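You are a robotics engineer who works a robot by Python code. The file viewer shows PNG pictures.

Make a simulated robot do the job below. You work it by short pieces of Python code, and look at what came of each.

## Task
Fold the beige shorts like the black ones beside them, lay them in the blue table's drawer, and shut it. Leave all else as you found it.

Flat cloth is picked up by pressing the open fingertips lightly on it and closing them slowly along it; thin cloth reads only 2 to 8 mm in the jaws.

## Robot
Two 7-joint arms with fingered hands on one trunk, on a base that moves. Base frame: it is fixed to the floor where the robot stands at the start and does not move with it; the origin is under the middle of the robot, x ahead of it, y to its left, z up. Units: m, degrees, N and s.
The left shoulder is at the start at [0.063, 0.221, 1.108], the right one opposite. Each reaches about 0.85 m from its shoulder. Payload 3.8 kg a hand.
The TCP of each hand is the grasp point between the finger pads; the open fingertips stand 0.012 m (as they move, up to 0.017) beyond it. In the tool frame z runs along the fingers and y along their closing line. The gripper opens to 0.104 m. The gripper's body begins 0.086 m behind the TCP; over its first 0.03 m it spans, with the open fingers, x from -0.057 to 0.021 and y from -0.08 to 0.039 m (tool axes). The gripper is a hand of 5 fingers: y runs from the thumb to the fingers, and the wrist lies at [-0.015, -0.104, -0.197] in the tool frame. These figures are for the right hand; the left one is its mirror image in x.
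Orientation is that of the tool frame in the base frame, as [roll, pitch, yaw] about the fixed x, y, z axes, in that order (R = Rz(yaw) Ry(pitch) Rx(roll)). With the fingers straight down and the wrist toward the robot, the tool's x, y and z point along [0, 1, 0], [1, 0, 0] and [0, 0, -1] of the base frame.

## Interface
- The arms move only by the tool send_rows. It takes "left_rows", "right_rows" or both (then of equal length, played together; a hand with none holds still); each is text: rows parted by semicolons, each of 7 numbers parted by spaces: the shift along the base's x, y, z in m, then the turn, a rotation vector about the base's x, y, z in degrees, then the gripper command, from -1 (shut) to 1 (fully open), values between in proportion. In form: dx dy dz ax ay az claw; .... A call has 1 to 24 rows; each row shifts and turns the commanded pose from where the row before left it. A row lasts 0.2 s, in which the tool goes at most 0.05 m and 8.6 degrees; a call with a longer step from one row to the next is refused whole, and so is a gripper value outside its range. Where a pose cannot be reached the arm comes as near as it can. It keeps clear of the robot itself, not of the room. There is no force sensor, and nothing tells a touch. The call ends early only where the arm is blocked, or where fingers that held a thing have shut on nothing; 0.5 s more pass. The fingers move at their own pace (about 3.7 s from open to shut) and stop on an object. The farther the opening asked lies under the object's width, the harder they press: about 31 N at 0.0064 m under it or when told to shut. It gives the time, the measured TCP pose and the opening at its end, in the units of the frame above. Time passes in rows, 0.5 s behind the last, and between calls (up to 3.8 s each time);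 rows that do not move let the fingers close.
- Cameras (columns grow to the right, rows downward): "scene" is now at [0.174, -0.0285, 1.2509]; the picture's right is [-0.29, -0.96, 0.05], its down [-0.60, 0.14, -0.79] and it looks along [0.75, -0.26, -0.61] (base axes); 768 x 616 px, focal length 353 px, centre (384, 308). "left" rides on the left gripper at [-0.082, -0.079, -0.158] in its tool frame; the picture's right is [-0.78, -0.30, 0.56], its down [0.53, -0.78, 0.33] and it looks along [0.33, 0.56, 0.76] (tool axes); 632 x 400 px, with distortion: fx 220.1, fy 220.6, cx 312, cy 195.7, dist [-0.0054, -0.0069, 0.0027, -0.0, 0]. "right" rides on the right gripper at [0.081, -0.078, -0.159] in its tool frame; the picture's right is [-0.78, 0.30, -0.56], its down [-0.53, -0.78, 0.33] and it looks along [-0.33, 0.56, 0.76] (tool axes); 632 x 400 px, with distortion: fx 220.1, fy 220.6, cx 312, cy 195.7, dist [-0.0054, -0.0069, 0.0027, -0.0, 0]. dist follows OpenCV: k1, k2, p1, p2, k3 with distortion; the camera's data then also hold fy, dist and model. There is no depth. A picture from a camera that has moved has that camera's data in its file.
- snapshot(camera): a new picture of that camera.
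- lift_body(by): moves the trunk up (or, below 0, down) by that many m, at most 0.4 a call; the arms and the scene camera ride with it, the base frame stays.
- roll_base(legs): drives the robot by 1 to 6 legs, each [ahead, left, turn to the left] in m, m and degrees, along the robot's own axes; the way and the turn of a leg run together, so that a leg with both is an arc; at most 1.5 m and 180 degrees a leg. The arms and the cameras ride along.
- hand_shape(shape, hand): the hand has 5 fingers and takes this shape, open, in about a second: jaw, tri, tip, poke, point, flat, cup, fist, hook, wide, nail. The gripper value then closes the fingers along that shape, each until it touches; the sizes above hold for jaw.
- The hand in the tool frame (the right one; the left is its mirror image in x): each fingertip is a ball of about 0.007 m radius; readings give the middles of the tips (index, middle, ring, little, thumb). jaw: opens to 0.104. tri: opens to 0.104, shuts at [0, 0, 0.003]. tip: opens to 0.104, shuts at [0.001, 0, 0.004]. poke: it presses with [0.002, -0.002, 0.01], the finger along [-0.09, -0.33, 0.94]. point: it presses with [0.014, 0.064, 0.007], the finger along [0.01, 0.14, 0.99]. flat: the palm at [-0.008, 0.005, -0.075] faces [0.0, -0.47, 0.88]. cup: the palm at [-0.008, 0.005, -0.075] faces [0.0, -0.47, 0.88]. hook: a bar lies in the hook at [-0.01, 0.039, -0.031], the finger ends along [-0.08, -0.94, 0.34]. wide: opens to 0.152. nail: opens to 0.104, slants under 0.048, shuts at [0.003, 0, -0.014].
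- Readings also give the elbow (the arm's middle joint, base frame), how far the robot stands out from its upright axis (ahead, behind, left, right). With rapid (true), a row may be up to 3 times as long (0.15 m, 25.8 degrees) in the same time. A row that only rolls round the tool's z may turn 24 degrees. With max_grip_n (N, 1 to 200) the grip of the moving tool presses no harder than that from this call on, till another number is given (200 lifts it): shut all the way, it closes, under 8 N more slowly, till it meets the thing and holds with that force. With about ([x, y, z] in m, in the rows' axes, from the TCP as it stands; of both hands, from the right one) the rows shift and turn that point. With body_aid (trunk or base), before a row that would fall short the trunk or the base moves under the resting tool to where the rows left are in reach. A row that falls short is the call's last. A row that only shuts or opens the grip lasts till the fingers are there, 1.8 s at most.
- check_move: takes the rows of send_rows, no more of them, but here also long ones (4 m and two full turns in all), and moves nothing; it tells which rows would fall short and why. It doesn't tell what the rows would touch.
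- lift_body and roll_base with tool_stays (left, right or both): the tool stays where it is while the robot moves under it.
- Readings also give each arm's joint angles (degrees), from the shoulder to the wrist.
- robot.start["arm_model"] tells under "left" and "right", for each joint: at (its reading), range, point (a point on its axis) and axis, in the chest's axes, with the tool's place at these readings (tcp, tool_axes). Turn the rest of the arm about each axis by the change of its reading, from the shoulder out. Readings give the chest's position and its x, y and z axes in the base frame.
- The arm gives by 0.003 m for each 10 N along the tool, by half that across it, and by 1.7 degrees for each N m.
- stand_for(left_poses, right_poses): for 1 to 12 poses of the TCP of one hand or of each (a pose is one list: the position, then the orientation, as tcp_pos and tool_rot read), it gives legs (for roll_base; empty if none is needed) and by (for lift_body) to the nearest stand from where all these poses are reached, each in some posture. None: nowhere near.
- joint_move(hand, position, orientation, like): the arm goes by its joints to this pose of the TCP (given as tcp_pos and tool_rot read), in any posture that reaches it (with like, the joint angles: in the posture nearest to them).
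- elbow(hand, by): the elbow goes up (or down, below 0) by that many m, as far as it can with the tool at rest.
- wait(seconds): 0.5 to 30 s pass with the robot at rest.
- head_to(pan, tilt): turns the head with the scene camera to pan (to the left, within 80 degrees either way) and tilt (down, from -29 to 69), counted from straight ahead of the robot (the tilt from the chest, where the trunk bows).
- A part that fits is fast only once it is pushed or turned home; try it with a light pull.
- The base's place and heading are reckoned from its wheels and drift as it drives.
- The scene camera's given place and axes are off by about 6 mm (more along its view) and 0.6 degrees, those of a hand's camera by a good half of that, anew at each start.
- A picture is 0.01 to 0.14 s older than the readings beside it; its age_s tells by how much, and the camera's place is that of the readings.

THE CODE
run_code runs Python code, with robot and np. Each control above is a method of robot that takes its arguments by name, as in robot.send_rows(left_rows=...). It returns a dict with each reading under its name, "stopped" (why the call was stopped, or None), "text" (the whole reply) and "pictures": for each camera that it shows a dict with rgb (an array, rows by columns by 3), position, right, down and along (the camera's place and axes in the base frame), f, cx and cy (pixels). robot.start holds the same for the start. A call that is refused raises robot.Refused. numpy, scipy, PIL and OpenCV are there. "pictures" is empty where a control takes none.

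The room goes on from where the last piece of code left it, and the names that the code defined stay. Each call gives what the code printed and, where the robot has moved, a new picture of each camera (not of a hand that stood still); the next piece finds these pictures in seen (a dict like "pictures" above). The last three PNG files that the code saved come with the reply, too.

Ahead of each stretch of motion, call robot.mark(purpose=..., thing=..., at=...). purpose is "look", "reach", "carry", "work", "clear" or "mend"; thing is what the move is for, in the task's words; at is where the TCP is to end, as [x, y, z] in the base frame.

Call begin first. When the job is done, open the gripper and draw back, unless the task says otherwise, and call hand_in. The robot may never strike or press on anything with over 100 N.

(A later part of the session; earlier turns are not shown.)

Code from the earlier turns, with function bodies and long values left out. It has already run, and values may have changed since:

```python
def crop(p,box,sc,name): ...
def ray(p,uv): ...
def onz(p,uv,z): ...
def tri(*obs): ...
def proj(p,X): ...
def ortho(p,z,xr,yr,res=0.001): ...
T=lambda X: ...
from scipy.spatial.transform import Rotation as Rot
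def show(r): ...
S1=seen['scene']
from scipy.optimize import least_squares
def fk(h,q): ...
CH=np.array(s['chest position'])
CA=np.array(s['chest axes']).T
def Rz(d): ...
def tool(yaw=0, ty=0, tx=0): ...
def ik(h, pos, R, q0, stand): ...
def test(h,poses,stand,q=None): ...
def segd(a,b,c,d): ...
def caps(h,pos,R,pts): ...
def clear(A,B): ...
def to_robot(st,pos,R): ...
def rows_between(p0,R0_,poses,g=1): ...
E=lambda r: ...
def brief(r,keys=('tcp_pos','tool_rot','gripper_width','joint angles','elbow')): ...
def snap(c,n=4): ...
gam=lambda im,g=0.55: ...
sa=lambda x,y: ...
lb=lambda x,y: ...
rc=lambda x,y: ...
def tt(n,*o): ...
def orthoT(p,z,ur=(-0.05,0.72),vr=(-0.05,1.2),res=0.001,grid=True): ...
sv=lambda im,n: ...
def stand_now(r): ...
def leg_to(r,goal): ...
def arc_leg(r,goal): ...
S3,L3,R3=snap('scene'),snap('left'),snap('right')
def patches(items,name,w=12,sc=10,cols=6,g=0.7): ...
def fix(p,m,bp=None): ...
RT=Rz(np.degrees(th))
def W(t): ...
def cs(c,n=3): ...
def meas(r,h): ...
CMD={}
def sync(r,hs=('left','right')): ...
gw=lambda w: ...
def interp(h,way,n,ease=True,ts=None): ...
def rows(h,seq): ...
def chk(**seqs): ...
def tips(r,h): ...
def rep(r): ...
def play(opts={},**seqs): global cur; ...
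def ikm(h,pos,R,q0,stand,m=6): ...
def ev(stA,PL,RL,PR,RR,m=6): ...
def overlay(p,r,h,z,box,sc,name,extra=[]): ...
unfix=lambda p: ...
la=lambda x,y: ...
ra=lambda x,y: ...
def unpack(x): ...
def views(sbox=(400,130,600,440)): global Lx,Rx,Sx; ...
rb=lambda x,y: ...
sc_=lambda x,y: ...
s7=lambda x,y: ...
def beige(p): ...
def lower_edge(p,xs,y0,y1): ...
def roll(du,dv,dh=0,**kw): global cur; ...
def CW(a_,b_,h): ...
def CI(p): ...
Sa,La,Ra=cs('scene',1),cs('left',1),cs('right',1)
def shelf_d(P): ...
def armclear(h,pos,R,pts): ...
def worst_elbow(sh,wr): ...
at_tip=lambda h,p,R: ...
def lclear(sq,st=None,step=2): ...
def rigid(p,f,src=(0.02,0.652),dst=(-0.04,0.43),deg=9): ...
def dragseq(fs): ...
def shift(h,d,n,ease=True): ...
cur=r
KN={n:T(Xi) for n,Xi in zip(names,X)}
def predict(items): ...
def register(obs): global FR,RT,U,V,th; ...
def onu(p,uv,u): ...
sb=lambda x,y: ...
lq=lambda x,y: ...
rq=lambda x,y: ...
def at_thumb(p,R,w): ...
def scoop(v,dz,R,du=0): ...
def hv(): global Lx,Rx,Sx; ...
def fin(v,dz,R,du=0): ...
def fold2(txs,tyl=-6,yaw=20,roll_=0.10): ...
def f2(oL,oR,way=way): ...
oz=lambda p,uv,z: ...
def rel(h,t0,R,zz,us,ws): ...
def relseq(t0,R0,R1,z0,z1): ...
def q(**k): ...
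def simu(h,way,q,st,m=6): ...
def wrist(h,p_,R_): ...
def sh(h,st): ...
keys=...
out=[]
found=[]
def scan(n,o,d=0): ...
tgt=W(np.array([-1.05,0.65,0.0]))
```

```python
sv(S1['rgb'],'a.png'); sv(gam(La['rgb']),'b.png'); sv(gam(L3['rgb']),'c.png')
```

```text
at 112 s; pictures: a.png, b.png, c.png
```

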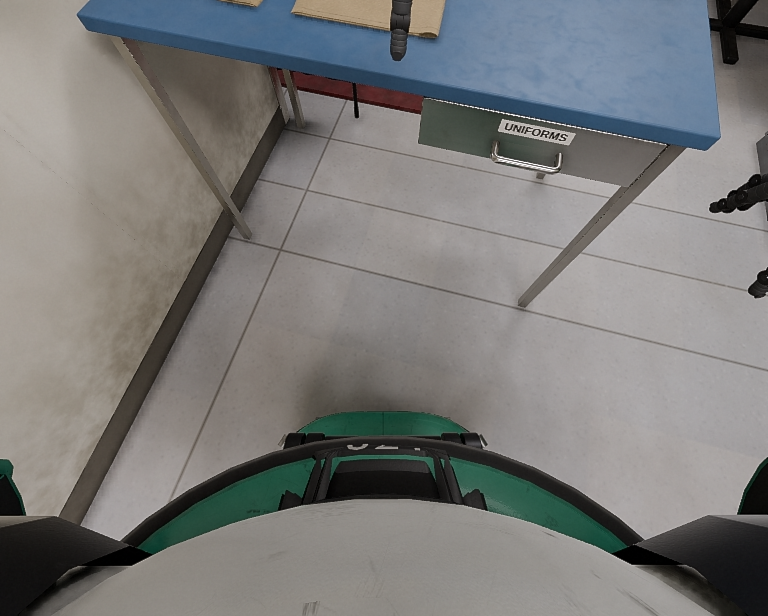

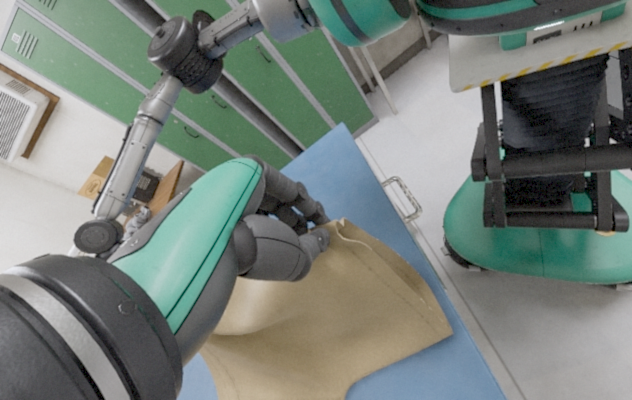

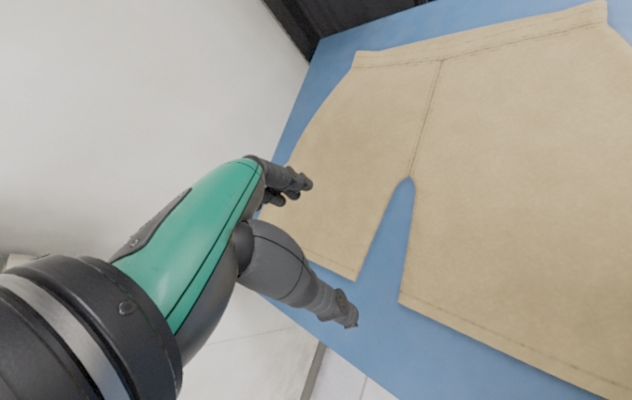

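```python
robot.mark(purpose="look", thing="floor behind the robot", at=list(cur['right_tcp_pos']))
r=robot.head_to(pan=80,tilt=50); cur=r
B=cs('scene'); sv(B['rgb'],'a.png')
im=orthoT(B,0.0,(-1.8,0.0),(0.0,1.3),0.002)
sv(im,'b.png') if isinstance(im,np.ndarray) else im.save('b.png')
```

```text
at 114 s; pictures: scene, a.png, b.png
```

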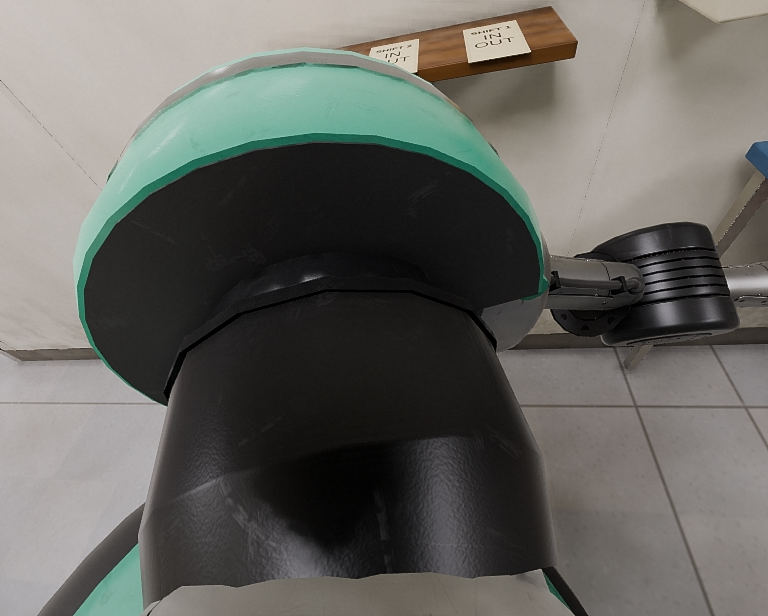

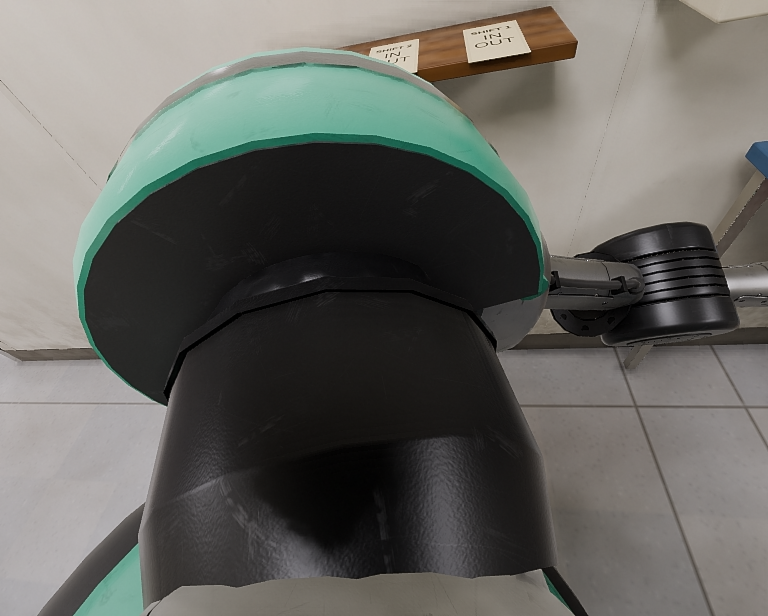

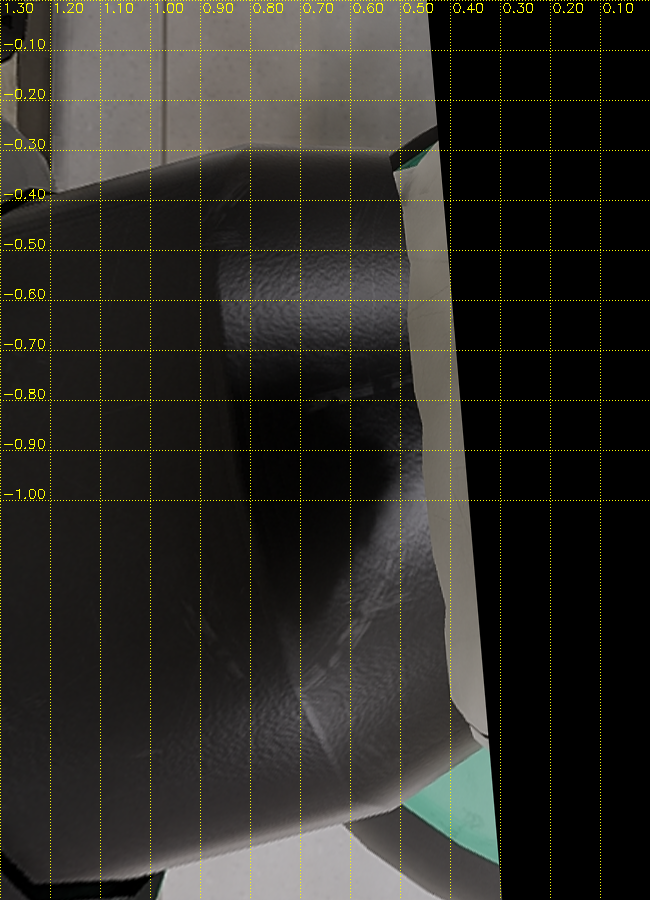

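```python
robot.mark(purpose="reach", thing="blue table's drawer", at=W(np.array([-0.025,0.26,0.70])).tolist())
cur=robot.head_to(pan=0,tilt=42)
st=stand_now(cur)
r=roll(-0.73-st[0],0.465-st[1],-10-st[2])
print(r['text'][:300])
```

```text
t 117.7 stopped None stand [ -0.73    0.467 -10.172] chest z 1.1162
left [0.1169 0.4091 0.9169] err mm [ 1.4  0.3 -0.9] rot [-0.1  0.1  0. ] w 0.0574 elbow [-0.373  0.648  0.965] [66.0, 6.2, -25.8, 40.0, 111.7, -10.6, -82.9]
right [0.0683 0.2557 0.9094] err mm [ 2.2 -0.9  0.6] rot [-0.1 -0.1  0.3] w 0.0574 elbow [-0.463  0.179  0.951] [63.4, 6.6, -38.3, 56.5, 160.6, 29.1, -122.9]
clock: 117.7
left_tcp_pos: [0.8121, -0.1559, 0.9169]
left_tool_rot: [126.0, 4.1, 43.5]
left_gripper_width: 0.0574
left_shape: jaw
left_fingertips: [[-0.006, 0.0367, 0.004], [0.0109, 0.0372, 0.0038], [0.0282, 0.0362, 0.0004], [0.0425, 0.0395, -0.0119], [-0.0006, -0.0371, 0.0029]]
left_joint angles: [
at 118 s; pictures: scene, right, left
```

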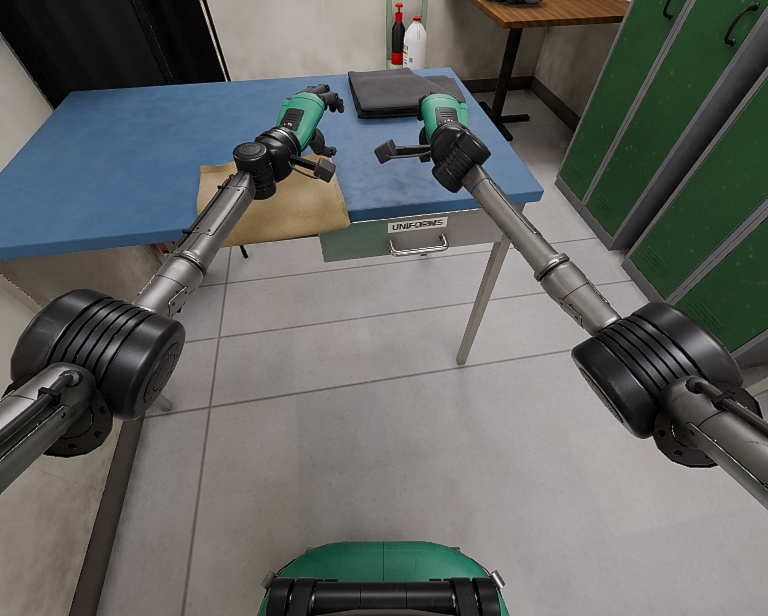

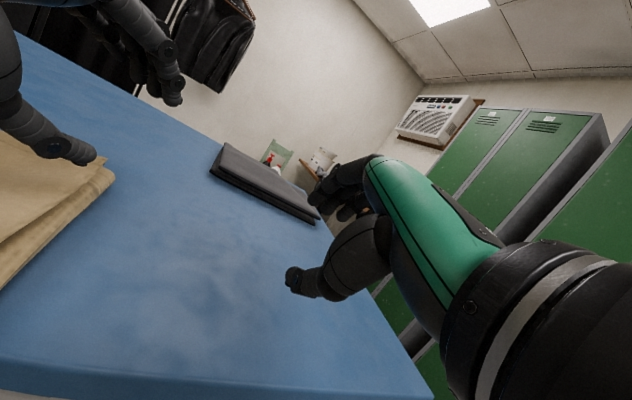

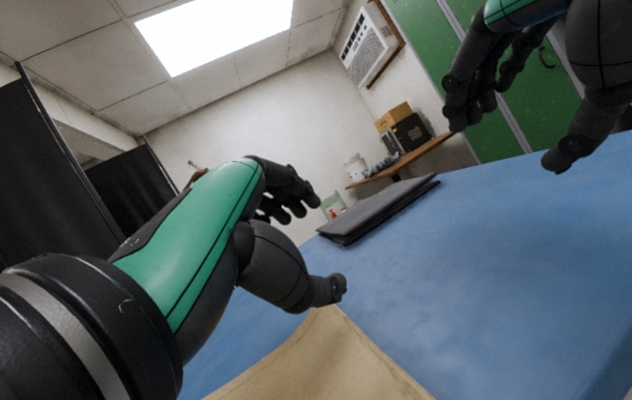

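```python
Sx=cs('scene'); Rx=cs('right'); Lx=cs('left')
predict([(n,'S',Sx) for n in ['tabBL','tabBR','tabFR','labTL','labBL','labTR','labBR','hcL','hcR','drBL','drBR']])
crop(Sx,(290,170,550,290),4,'b.png')
crop(Rx,(0,110,200,310),5,'c.png')
```

```text
tabBL S [71.1 89.9]
tabBR S [450.2  67. ]
tabFR S [543.9 190.2]
labTL S [387.9 222.9]
labBL S [388.  232.5]
labTR S [447.8 216.3]
labBR S [446.2 226.1]
hcL S [394.4 252.7]
hcR S [445.9 247.1]
drBL S [324.1 262. ]
drBR S [501.2 241.3]
at 118 s; pictures: a.png, b.png, c.png
```

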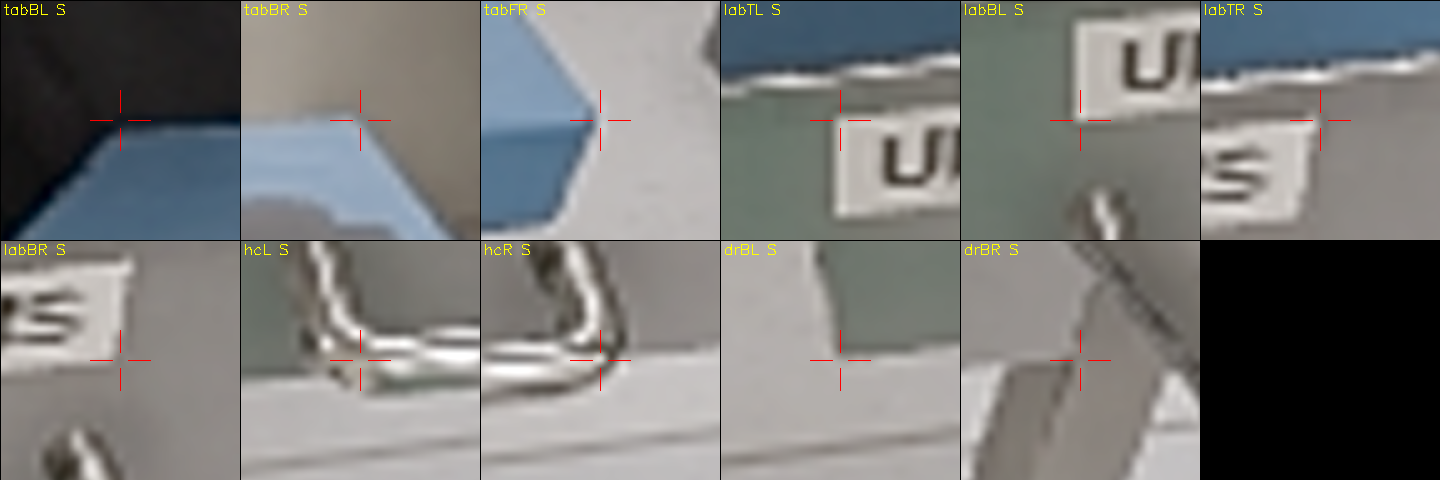

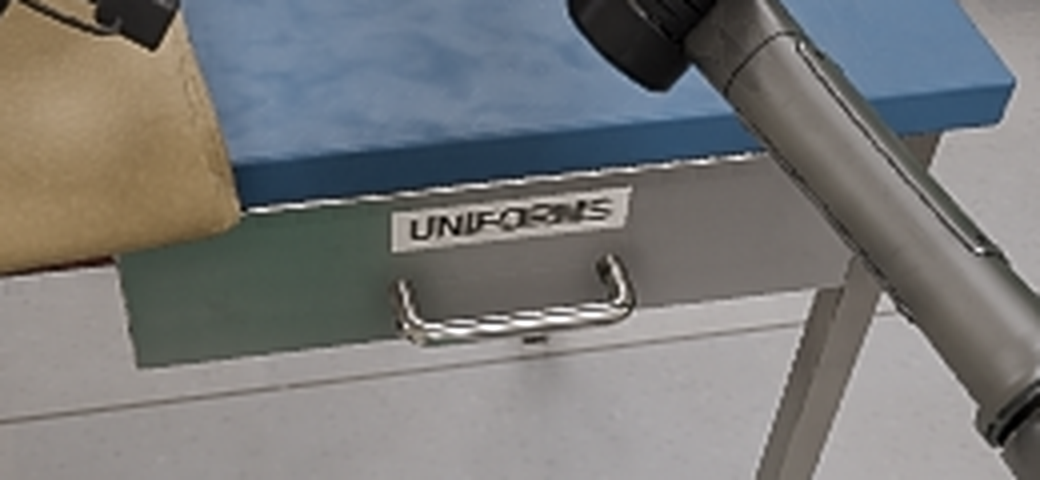

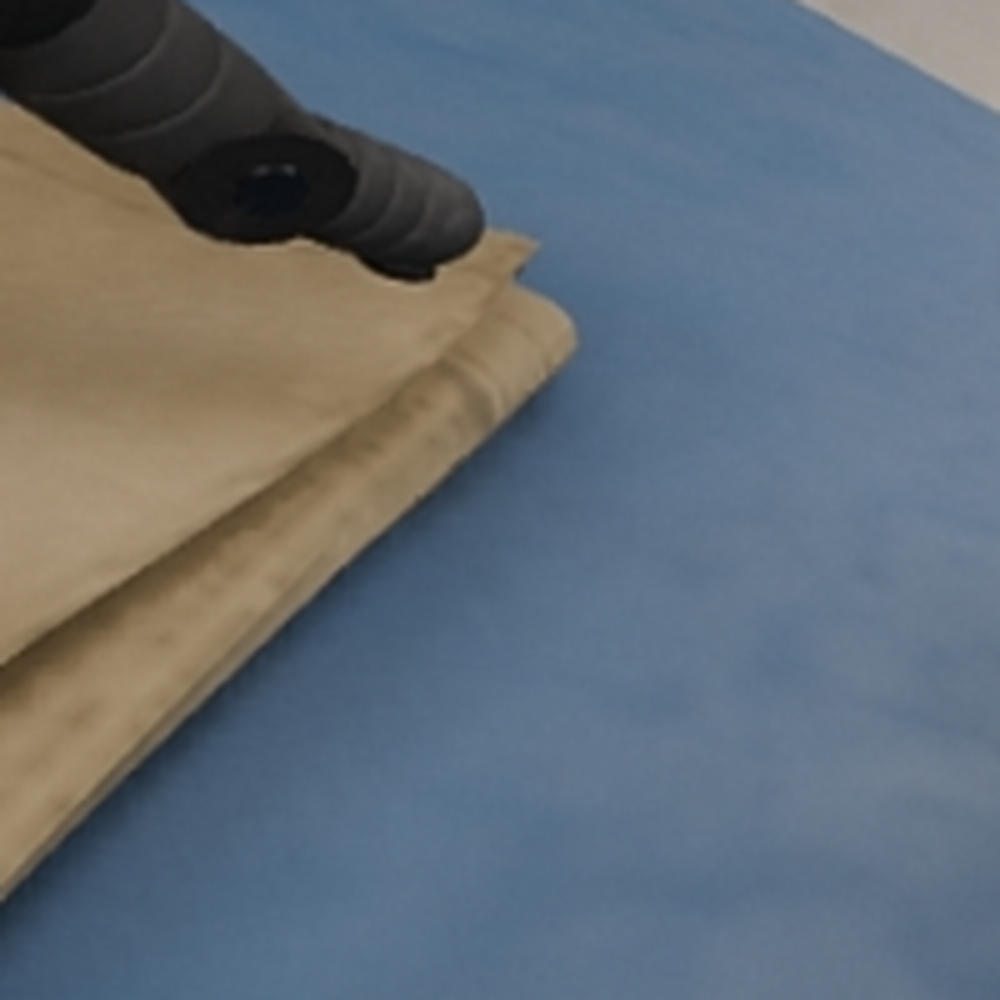

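```python
st=tuple(stand_now(cur))
def fkT(h,q,st):
    a,b,pts=fk(h,q);B=Rz(st[2]);Wf=lambda X:(X@CA.T+CH)@B.T+[st[0],st[1],0]
    return Wf(a),B@CA@b,Wf(pts)
qn=np.array(cur['right_joint angles'])
Pt=np.array([-0.07,0.26,0.87]);Rt=tool(0,0,-32)
qt,e,ea,pts=ikm('right',Pt,Rt,np.array([35,20,-35,90,10,-55,30.]),st);print(qt.round(0),e,pts[3].round(2))
for s_ in np.linspace(0,1,11):
    a,b,pts=fkT('right',qn+(qt-qn)*s_,st);th_=a+b@[0,-0.037,0];cam=a+b@[0.081,-0.078,-0.159]
    print(a.round(2),'thumb',th_.round(2),'cam',cam.round(2),'wr',pts[5].round(2))
wayR=[((-0.05,0.26,0.76),tool(0,0,-32)),((-0.025,0.26,0.70),tool(0,0,-32)),((-0.15,0.26,0.70),tool(0,0,-26)),((-0.28,0.26,0.70),tool(0,0,-20)),((-0.37,0.26,0.70),tool(0,0,-15)),
((-0.36,0.26,0.79),tool(0,0,-5)),((-0.25,0.35,0.86),tool(10,0,-20)),((-0.12,0.48,0.84),tool(15,0,-45)),((-0.0,0.50,0.79),tool(18,0,-52)),((0.03,0.50,1.05),tool(18,0,-30)),((-0.2,0.22,1.05),tool(18,0,-15)),((-0.29,0.22,0.92),tool(18,0,-12)),((-0.04,0.22,0.72),tool(18,0,-30))]
q1=simu('right',wayR,qt,st,m=3)
```

```text
[ 42.  19. -32.  95.   3. -49.  31.] 3.120906282013658e-07 [-0.55  0.13  0.88]
[0.06 0.25 0.91] thumb [0.04 0.26 0.88] cam [-0.09  0.35  0.97] wr [-0.15  0.26  0.98]
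[0.06 0.27 0.95] thumb [0.04 0.27 0.92] cam [-0.11  0.35  0.98] wr [-0.16  0.26  0.97]
[0.05 0.29 0.98] thumb [0.04 0.3  0.95] cam [-0.13  0.36  0.99] wr [-0.17  0.26  0.97]
[0.04 0.32 0.99] thumb [0.02 0.32 0.96] cam [-0.16  0.36  0.99] wr [-0.18  0.25  0.97]
[0.01 0.35 0.99] thumb [-0.    0.35  0.96] cam [-0.18  0.36  0.99] wr [-0.19  0.25  0.97]
[-0.01  0.37  0.97] thumb [-0.03  0.36  0.94] cam [-0.2   0.36  0.98] wr [-0.2   0.25  0.97]
[-0.03  0.38  0.95] thumb [-0.05  0.37  0.92] cam [-0.22  0.36  0.98] wr [-0.21  0.25  0.97]
[-0.04  0.37  0.92] thumb [-0.07  0.36  0.89] cam [-0.23  0.35  0.97] wr [-0.22  0.25  0.98]
[-0.05  0.34  0.89] thumb [-0.08  0.33  0.87] cam [-0.23  0.35  0.97] wr [-0.24  0.25  0.98]
[-0.06  0.31  0.87] thumb [-0.09  0.3   0.85] cam [-0.23  0.35  0.96] wr [-0.25  0.25  0.98]
[-0.07  0.26  0.87] thumb [-0.1   0.26  0.85] cam [-0.22  0.34  0.96] wr [-0.26  0.24  0.98]
[-0.05  0.26  0.76] e 0.000 0.0 [ 39.  13. -32.  78.  -7. -32.  34.] elb [-0.56  0.16  0.87] wr [-0.24  0.24  0.87] cam [-0.2   0.34  0.85]
[-0.02  0.26  0.7 ] e 0.000 0.0 [ 42.   6. -29.  58. -15. -19.  36.] elb [-0.54  0.19  0.87] wr [-0.22  0.24  0.81] cam [-0.18  0.34  0.79]
[-0.15  0.26  0.7 ] e 0.000 0.0 [ 22.  19. -30.  94.  -9. -36.  35.] elb [-0.64  0.14  0.84] wr [-0.33  0.24  0.83] cam [-0.29  0.34  0.81]
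[-0.28  0.26  0.7 ] e 0.000 0.0 [  1.  29. -27. 119. -10. -45.  37.] elb [-0.75  0.11  0.85] wr [-0.45  0.24  0.85] cam [-0.41  0.34  0.82]
[-0.37  0.26  0.7 ] e 0.000 0.0 [-15.  35. -23. 132. -12. -49.  40.] elb [-0.82  0.1   0.88] wr [-0.52  0.24  0.86] cam [-0.49  0.34  0.83]
[-0.36  0.26  0.79] e 0.004 0.2 [  3.  36. -22. 141.   9. -79.  32.] elb [-0.74  0.08  0.86] wr [-0.48  0.24  0.98] cam [-0.45  0.34  0.94]
[-0.25  0.35  0.86] e 0.000 0.0 [ 24.  21. -34. 129.   5. -74.  25.] elb [-0.64  0.13  0.84] wr [-0.41  0.31  1.01] cam [-0.39  0.41  0.98]
[-0.12  0.48  0.84] e 0.000 0.0 [ 27.  -1. -40.  94. -24. -30.  33.] elb [-0.6   0.24  0.84] wr [-0.32  0.41  0.91] cam [-0.3   0.51  0.9 ]
[-0.    0.5   0.79] e 0.000 0.0 [ 47. -20. -21.  41.   2.   8.  -5.] elb [-0.51  0.31  0.91] wr [-0.2   0.42  0.83] cam [-0.19  0.52  0.83]
[0.03 0.5  1.05] e 0.000 0.0 [ 83. -20. -26.  45.  11. -49.  10.] elb [-0.43  0.3   1.05] wr [-0.15  0.43  1.17] cam [-0.13  0.53  1.15]
[-0.2   0.22  1.05] e 0.000 0.0 [  55.   12.   -4.  114.   34. -104.   -3.] elb [-0.5   0.14  0.93] wr [-0.34  0.16  1.21] cam [-0.34  0.26  1.18]
[-0.29  0.22  0.92] e 0.000 0.0 [ 23.  13.   1. 134.  33. -97.  -8.] elb [-0.63  0.16  0.84] wr [-0.42  0.16  1.09] cam [-0.42  0.26  1.06]
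[-0.04  0.22  0.72] e 0.000 0.0 [ 41.   1.  -1.  59.  49. -35. -54.] elb [-0.54  0.2   0.87] wr [-0.22  0.15  0.84] cam [-0.2   0.25  0.82]
at 118 s; pictures: none, as the robot has not moved
```

```python
def rpy(R): return Rot.from_matrix(RT@R).as_euler('xyz',degrees=True).tolist()
RLg=tool(-18,-4,-52)
sl=interp('left',[((0.0,0.56,0.935),tool(-22,-4,-52),gw(0.065)),((-0.10,0.655,0.90),RLg,gw(0.07)),((-0.125,0.66,0.84),RLg,gw(0.07))],12)
res=q(left=sl) if callable(q) else None
print(res); lclear(sl)
Pt=np.array([-0.075,0.26,0.80]);Rt=tool(0,0,-32)
qt,e,ea,pts=ikm('right',Pt,Rt,np.array([40,19,-32,85,0,-40,32.]),st);print(qt.round(0),e,pts[3].round(2))
for s_ in np.linspace(0.5,1,6):
    a,b,pts=fkT('right',qn+(qt-qn)*s_,st);th_=a+b@[0,-0.037,0];fi=a+b@[-0.02,0.045,0]
    print(a.round(2),'thumb',th_.round(2),'fing',fi.round(2))
print(rpy(CMD['right'][1]),cur['right_tool_rot'])
```

```text
['every row is in reach']
[0.087 0.451 0.928] 0.000 [-0.41  0.65  0.91] [-0.1   0.57  0.96] clear 0.256 worst [-0.36  0.77  1.03]
[0.047 0.504 0.934] 0.000 [-0.46  0.66  0.87] [-0.14  0.62  0.97] clear 0.256 worst [-0.39  0.83  1.04]
[-0.006  0.566  0.935] 0.000 [-0.51  0.67  0.84] [-0.2   0.66  0.97] clear 0.256 worst [-0.44  0.89  1.05]
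[-0.068  0.633  0.919] 0.000 [-0.57  0.7   0.82] [-0.27  0.72  0.96] clear 0.228 worst [-0.5   0.94  1.06]
[-0.107  0.657  0.891] 0.000 [-0.62  0.72  0.82] [-0.31  0.74  0.93] clear 0.222 worst [-0.54  0.96  1.06]
[-0.125  0.66   0.84 ] 0.000 [-0.65  0.73  0.82] [-0.33  0.74  0.88] clear 0.238 worst [-0.54  0.95  1.04]
[ 37.  18. -32.  90.  -4. -40.  34.] 8.488531163556284e-07 [-0.58  0.14  0.86]
[-0.    0.35  0.93] thumb [-0.02  0.35  0.9 ] fing [0.03 0.34 0.97]
[-0.02  0.36  0.9 ] thumb [-0.04  0.35  0.87] fing [0.01 0.35 0.93]
[-0.04  0.35  0.86] thumb [-0.06  0.35  0.84] fing [-0.    0.35  0.9 ]
[-0.05  0.33  0.83] thumb [-0.08  0.33  0.81] fing [-0.01  0.33  0.86]
[-0.06  0.3   0.81] thumb [-0.1   0.3   0.79] fing [-0.02  0.29  0.83]
[-0.07  0.26  0.8 ] thumb [-0.11  0.26  0.78] fing [-0.04  0.24  0.82]
[136.0, -4.000000000000005, 68.47226510055924] [135.9, -3.9, 68.8]
at 118 s; pictures: scene
```

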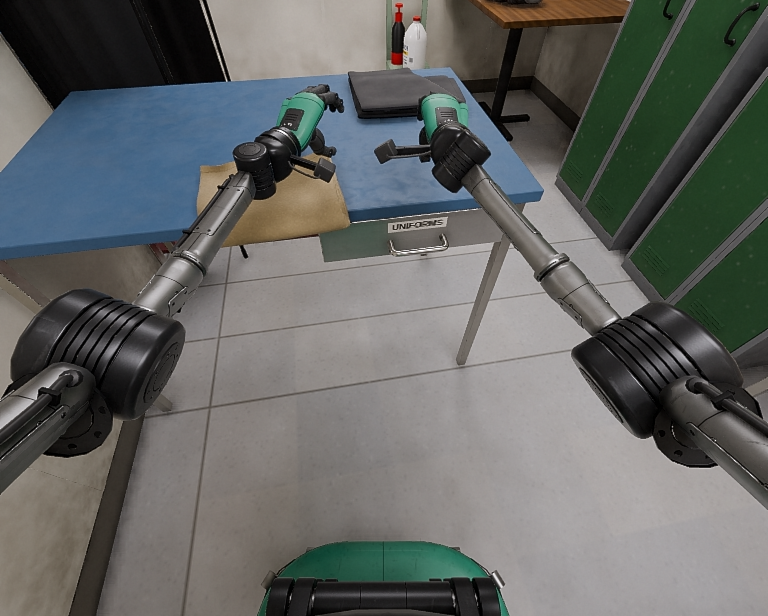

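```python
for u in (-0.015,-0.1,-0.2,-0.3,-0.4,-0.5,-0.6):
    print(u,[proj(B,W(np.array([u,v_,z_])))[0].round(0) for v_,z_ in ((0.98,1.05),(0.98,1.09),(1.19,1.05))])
crop(B,(560,0,768,100),4,'a.png')
print([oz(B,(716,21),z) for z in (1.0,1.05,1.1)], T(np.array(B['position'])))
print([oz(B,uv,z) for uv in ((577,57),(575,40),(550,7),(430,82)) for z in (0.9,0.95)])
```

```text
-0.015 [array([961.,  -7.]), array([1008.,  -63.]), array([822., -45.])]
-0.1 [array([860.,  10.]), array([895., -42.]), array([750., -31.])]
-0.2 [array([750.,  28.]), array([774., -19.]), array([671., -16.])]
-0.3 [array([650.,  45.]), array([665.,   2.]), array([598.,  -1.])]
-0.4 [array([559.,  60.]), array([566.,  20.]), array([529.,  12.])]
-0.5 [array([475.,  75.]), array([476.,  37.]), array([465.,  25.])]
-0.6 [array([398.,  88.]), array([393.,  52.]), array([404.,  37.])]
[array([-0.129,  1.167,  1.   ]), array([-0.216,  1.019,  1.05 ]), array([-0.304,  0.87 ,  1.1  ])] [-0.5459  0.46    1.2378]
[array([-0.246,  1.397,  0.9  ]), array([-0.29 ,  1.259,  0.95 ]), array([-0.226,  1.499,  0.9  ]), array([-0.274,  1.345,  0.95 ]), array([-0.225,  1.783,  0.9  ]), array([-0.273,  1.587,  0.95 ]), array([-0.567,  1.396,  0.9  ]), array([-0.564,  1.258,  0.95 ])]
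at 118 s; pictures: a.png
```

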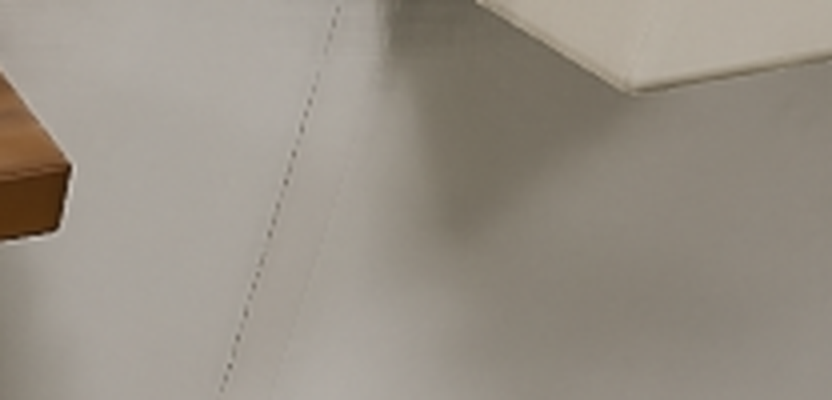

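```python
robot.mark(purpose="reach", thing="beige shorts", at=W(sl[-1][0]).tolist())
r=play(left=sl)
if r['stopped'] is None:
    robot.mark(purpose="reach", thing="blue table's drawer", at=W(np.array([-0.025,0.26,0.70])).tolist())
    Pt=np.array([-0.075,0.26,0.81])
    r=robot.joint_move(hand='right',position=W(Pt).tolist(),orientation=rpy(Rt),like=[float(x) for x in qt]); cur=r
    CMD['right']=(Pt,Rt,CMD['right'][2]); rep(r)
```

```text
t 120.6 stopped None stand [ -0.73    0.467 -10.172] chest z 1.1162
left [-0.1236  0.6599  0.8384] err mm [ 1.4 -0.1 -1.6] rot [-0.2  0.1 -0.1] w 0.0693 elbow [-0.522  0.942  1.055] [54.3, 80.3, -82.5, 114.7, 117.3, 42.9, -39.0]
right [0.0691 0.2556 0.9088] err mm [ 2.9 -1.  -0. ] rot [-0.1  0.   0.3] w 0.0574 elbow [-0.462  0.179  0.951] [63.4, 6.6, -38.3, 56.5, 160.6, 29.2, -123.0]
t 124.7 stopped None stand [ -0.73    0.467 -10.272] chest z 1.116
left [-0.1234  0.66    0.8384] err mm [ 1.6 -0.  -1.6] rot [-0.2  0.2 -0.1] w 0.0693 elbow [-0.522  0.942  1.055] [54.4, 80.3, -82.5, 114.7, 117.5, 42.8, -39.2]
right [-0.0743  0.2599  0.8098] err mm [ 0.7 -0.1 -0.2] rot [ 0.  -0.   0.1] w 0.0574 elbow [-0.574  0.14   0.864] [35.9, 17.6, -31.0, 92.0, -2.6, -41.4, 31.8]
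at 125 s; pictures: scene, right, left
```

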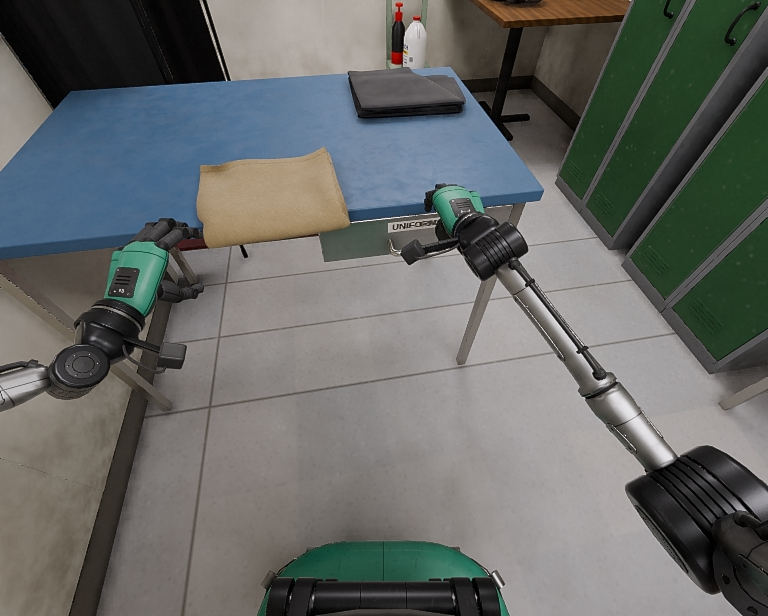

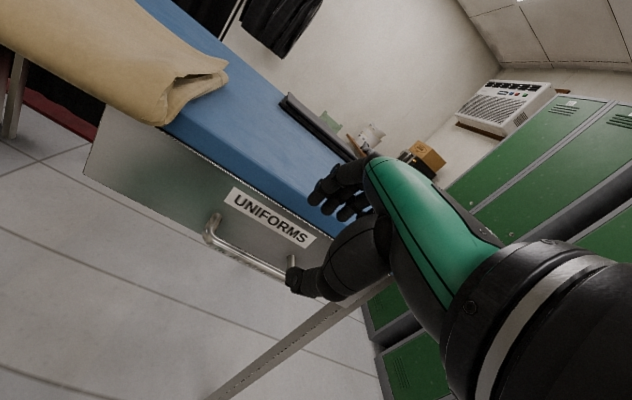

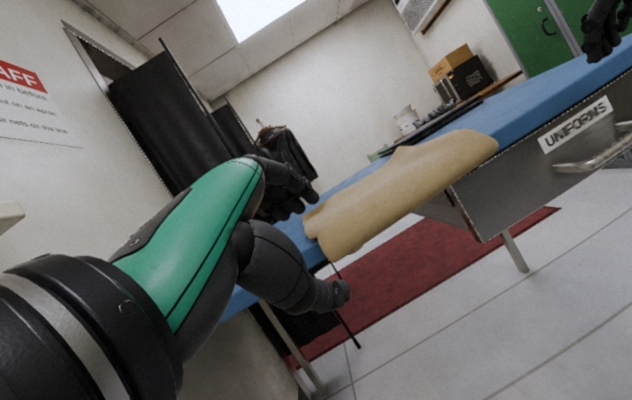

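```python
Sx=cs('scene'); Rx=cs('right'); Lx=cs('left')
crop(Rx,(60,20,340,310),4,'b.png'); crop(Lx,(290,90,632,280),4,'c.png')
predict([(n,k,p_) for k,p_ in (('R',Rx),('L',Lx)) for n in ['labTL','labBL','labTR','labBR','hcL','drBL']])
```

```text
labTL R [239.3 190.4]
labBL R [229. 205.]
labTR R [321.4 240.5]
labBR R [309.9 252. ]
hcL R [214.7 240.4]
drBL R [ 88.6 178.4]
labTL L [539.5 139.6]
labBL L [547.9 154.4]
labTR L [609.4  94.7]
labBR L [617.3 109.8]
hcL L [590.5 164.7]
drBL L [483.7 244.5]
at 125 s; pictures: b.png, c.png, a.png
```

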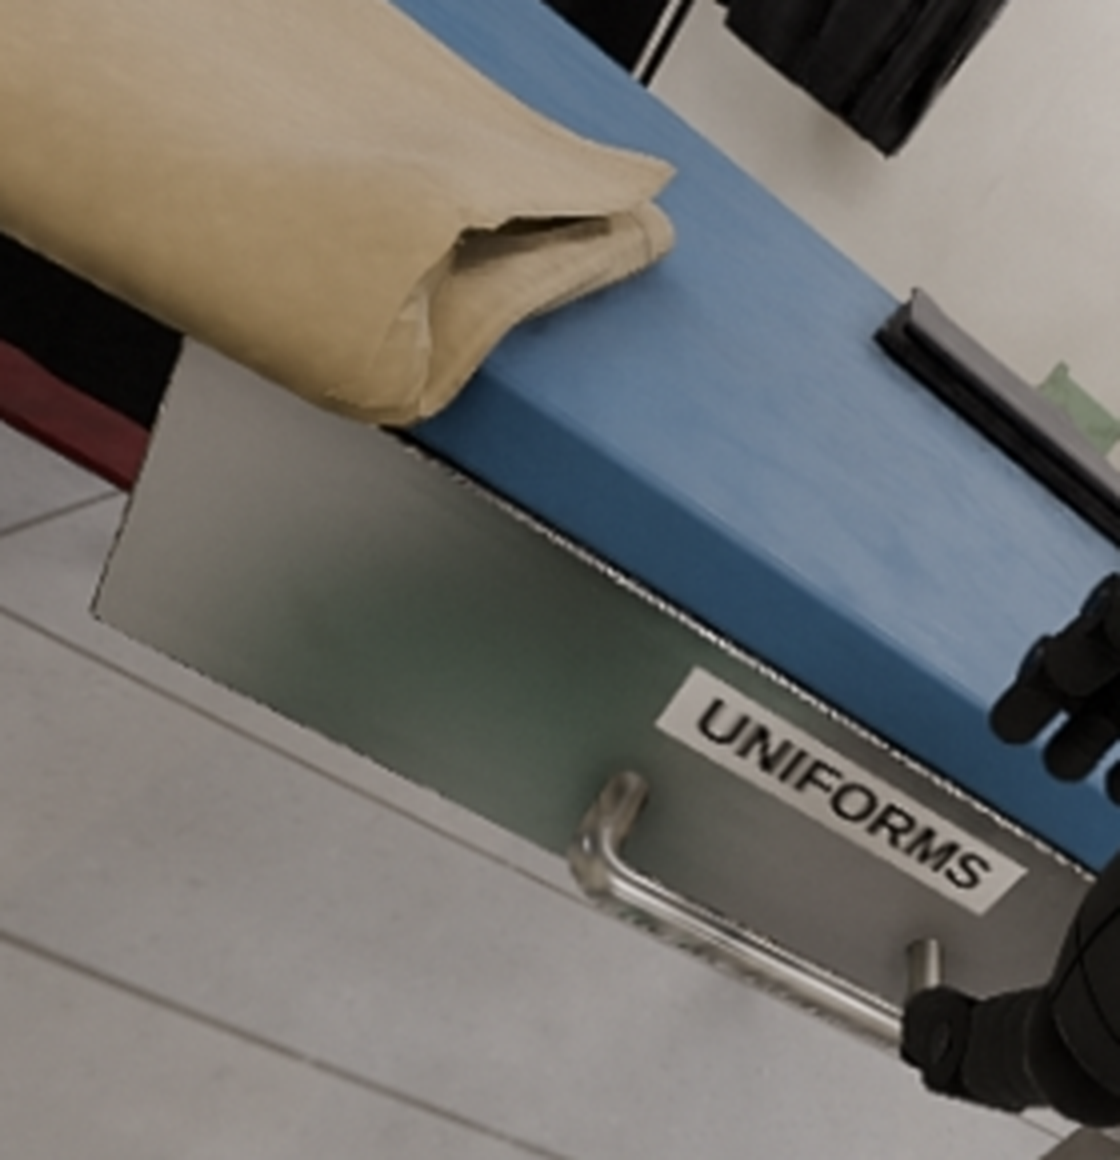

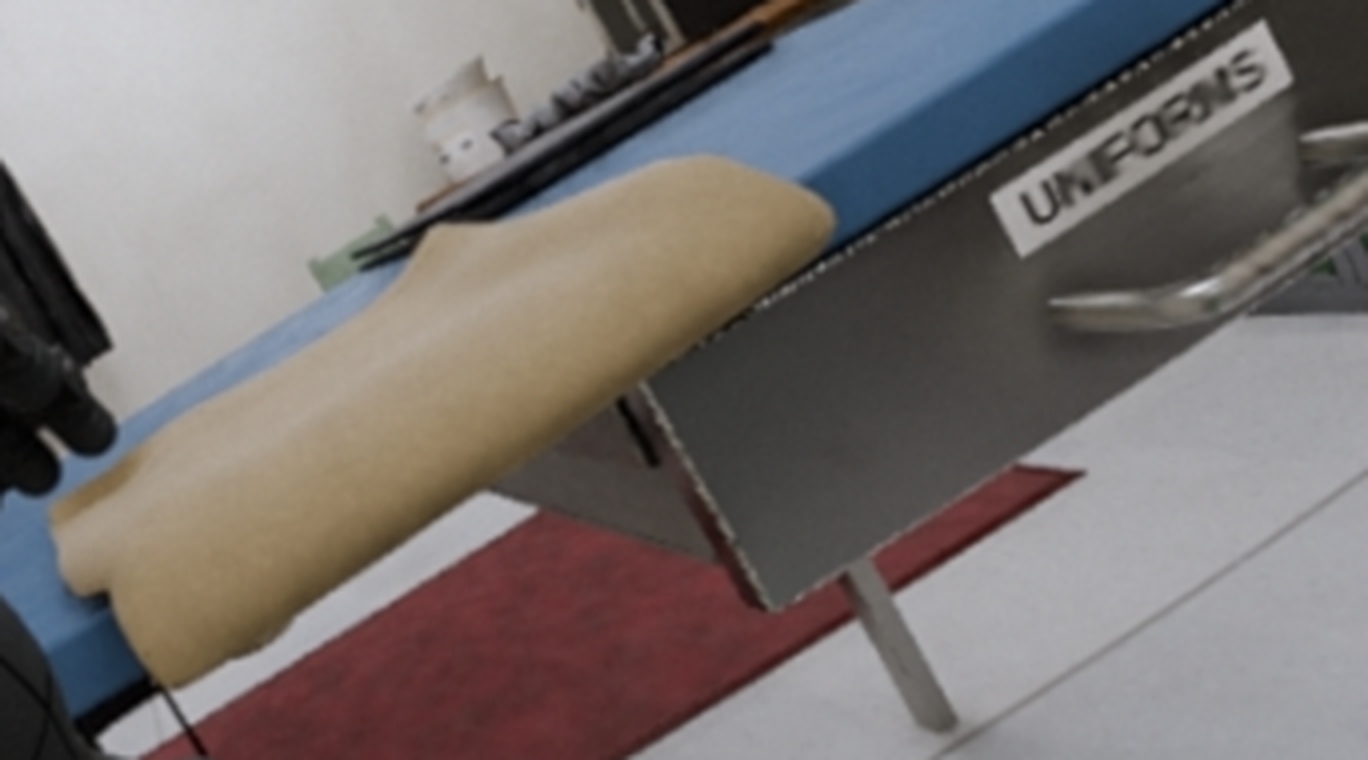

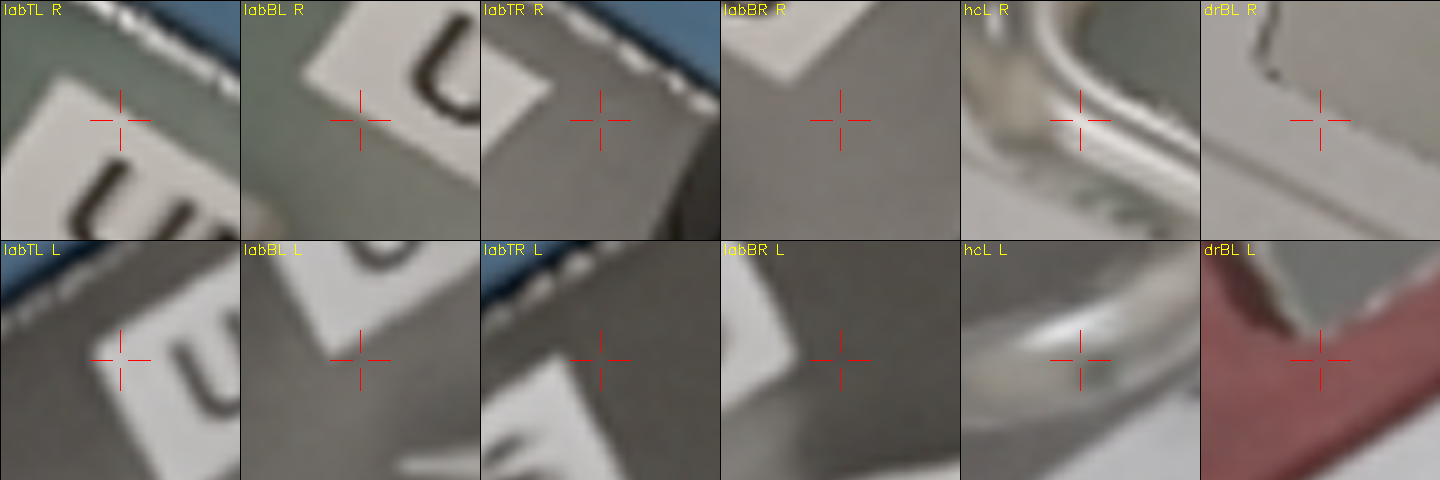

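```python
def fitoff(p_,obs,rot=False):
    def f(x):
        return np.concatenate([proj(p_,W(KN[n]+x))[0]-uv for n,uv in obs]+[x*100])
    o=least_squares(f,np.zeros(3)); print('landmarks appear shifted by',(o.x*1000).round(1),'res',o.fun[:-3].round(1)); return o.x
def ob(p_,d): return [(n,proj(p_,W(KN[n]))[0]+np.array(e)) for n,e in d.items()]
dR=fitoff(Rx,ob(Rx,{'labTL':(-5.8,-4.7),'labBL':(-5.8,-4.4),'labTR':(-4.8,-3.2),'labBR':(-5.4,-3.6),'drBL':(-5.8,-4.8)}))
dL=fitoff(Lx,ob(Lx,{'labTL':(-3,-1.7),'labBL':(-3.1,-0.6),'labTR':(-4.3,-0.7),'labBR':(-4.2,-0.7),'drBL':(-0.8,-1.8)}))
def shifted(p_,d):
    o=dict(p_); o['position']=np.array(p_['position'])-RT@d; return o
Rc=shifted(Rx,dR); Lc=shifted(Lx,dL)
cR=lambda x,y:(60+x/4,20+y/4); cL=lambda x,y:(290+x/4,90+y/4)
tt('post L base',(Rc,cR(627,785)),(Lc,cL(1060,314)))
tt('post R base',(Rc,cR(925,948)),(Lc,cL(1305,145)))
def onv(p_,uv,v):
    a=T(onz(p_,uv,0.5)); c=T(np.array(p_['position'])); d=a-c; return (c+d*(v-c[1])/d[1]).round(3)
def onuu(p_,uv,u):
    a=T(onz(p_,uv,0.5)); c=T(np.array(p_['position'])); d=a-c; return (c+d*(u-c[0])/d[0]).round(3)
# bar as intersection of two planes
def plane(p_,uv1,uv2):
    c=T(np.array(p_['position'])); a=T(onz(p_,uv1,0.5))-c; b=T(onz(p_,uv2,0.5))-c; n=np.cross(a,b); n/=np.linalg.norm(n); return n,n@c
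def meet(pls,v):
    A=np.array([[n[0],n[2]] for n,d in pls]); b=np.array([d-n[1]*v for n,d in pls]); return np.linalg.lstsq(A,b,rcond=None)[0].round(4)
print('bar',meet([plane(Rc,cR(650,908),cR(890,1030)),plane(Lc,cL(1240,278),cL(1355,200)),plane(Sx,(396,252.3),(444,247.3))],0.26))
print('loop lower silhouette',[meet([plane(Rc,cR(10,238),cR(330,410)),plane(Lc,cL(300,620),cL(750,303))],v) for v in (0.45,0.6)])
print('loop near silhouette', [meet([plane(Sx,(215,246),(335,233)),plane(Lc,cL(300,620),cL(750,303))],v) for v in (0.45,0.6)])
for xy in [(420,420),(380,425),(470,370),(520,320),(465,235),(410,290),(365,380),(430,300),(428,380)]: print(xy,onv(Rc,cR(*xy),0.412))
tt('loop R tip',(Rc,cR(415,422)),(Lc,cL(832,225)),(Sx,(349,226)))
tt('loop L tip',(Lc,cL(170,685)),(Sx,(209,247)))
tt('drawer back corner',(Lc,cL(485,490)),(Lc,cL(485,490))) if 0 else print('side bottom',onv(Lc,cL(715,560),0.455),onv(Lc,cL(490,492),0.455))
```

```text
landmarks appear shifted by [ 2.7  8.3 -0.6] res [-0.1  0.3  0.1  0.1 -0.2 -0.6  0.5 -0.1 -0.2  0.2]
landmarks appear shifted by [ 5.6 -2.4  1.3] res [ 0.1  0.8  0.1 -0.6  0.6  0.4  0.4  0.2 -1.2 -0.8]
post L base [0.0101 0.3192 0.7069] [0.0008, 0.0008]
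post R base [0.0073 0.2007 0.7104] [0.0004, 0.0004]
bar [-0.0241  0.701 ]
loop lower silhouette [array([-0.0165,  0.7803]), array([-0.0374,  0.7782])]
loop near silhouette [array([-0.0391,  0.789 ]), array([-0.0143,  0.7692])]
(420, 420) [-0.001  0.412  0.785]
(380, 425) [-0.021  0.412  0.789]
(470, 370) [0.014 0.412 0.797]
(520, 320) [0.03  0.412 0.81 ]
(465, 235) [-0.024  0.412  0.838]
(410, 290) [-0.036  0.412  0.826]
(365, 380) [-0.037  0.412  0.805]
(430, 300) [-0.026  0.412  0.823]
(428, 380) [-0.008  0.412  0.799]
loop R tip [-0.0234  0.4069  0.792 ] [0.0031, 0.0007, 0.0025]
loop L tip [-0.0216  0.674   0.7748] [0.0004, 0.0004]
side bottom [0.055 0.455 0.669] [0.263 0.455 0.668]
at 125 s; pictures: none, as the robot has not moved
```

```python
Rh=tool(0,0,-32)
sr=interp('right',[((-0.040,0.276,0.755),Rh,gw(0.034)),((-0.029,0.278,0.715),Rh,gw(0.03)),((-0.027,0.278,0.697),Rh,gw(0.03))],8,ts=[0.45,0.8,1.0])
sr+=[(np.array([-0.0255,0.278,0.697]),Rh,gw(0.02)),(np.array([-0.024,0.278,0.697]),Rh,gw(0.012)),(np.array([-0.024,0.278,0.697]),Rh,-1.0)]
res=q(right=sr);print(res)
if res==['every row is in reach']:
    r=play(opts={'max_grip_n':40},right=sr)
    print(tips(r,'right'))
```

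```text
['every row is in reach']
t 127.9 stopped None stand [ -0.73    0.467 -10.272] chest z 1.1159
left [-0.1233  0.6599  0.8381] err mm [ 1.7 -0.1 -1.9] rot [-0.2  0.2 -0.1] w 0.0693 elbow [-0.522  0.942  1.055] [54.4, 80.3, -82.5, 114.7, 117.5, 42.8, -39.2]
right [-0.0234  0.2778  0.6958] err mm [ 0.6 -0.2 -1.2] rot [-0.2 -0.   0.1] w 0.0024 elbow [-0.534  0.203  0.871] [41.5, 3.7, -29.2, 57.5, -19.9, -19.0, 40.1]
[[-0.0121  0.2836  0.699 ]
 [-0.0138  0.2674  0.6965]
 [-0.0112  0.2505  0.7036]
 [-0.0154  0.2355  0.7142]
 [-0.0252  0.2793  0.6914]]
at 128 s; pictures: scene, right
```

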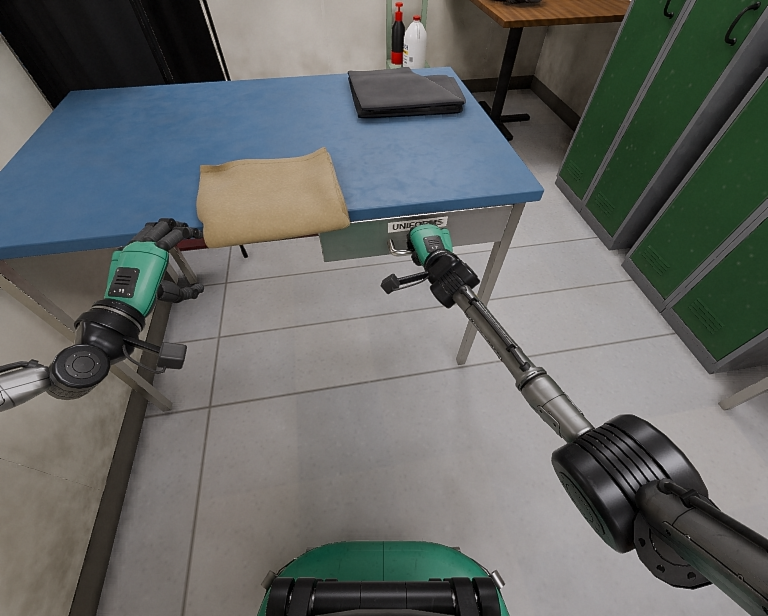

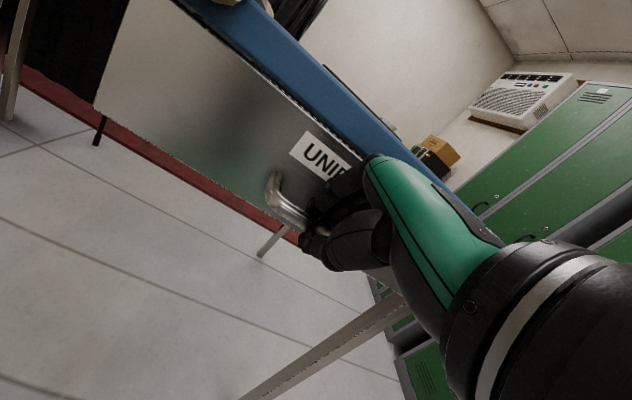

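```python
Rx=cs('right'); Rg=dict(Rx); Rg['rgb']=gam(Rx['rgb'])
crop(Rg,(250,140,410,290),6,'a.png')
print(cur['right_fingertips'])
print(proj(Rx,W(np.array([[-0.028,v,0.708] for v in (0.32,0.30,0.28)][0]))), proj(Rx,W(np.array([-0.028,0.28,0.708]))))
```

```text
[[0.0057, 0.0113, 0.0033], [-0.0105, 0.0085, 0.0045], [-0.0274, 0.0143, -0.0001], [-0.0424, 0.0163, -0.0113], [0.0015, -0.0039, 0.0028]]
[[278.3474 202.5847]] [[316.8865 227.1153]]
at 128 s; pictures: a.png
```

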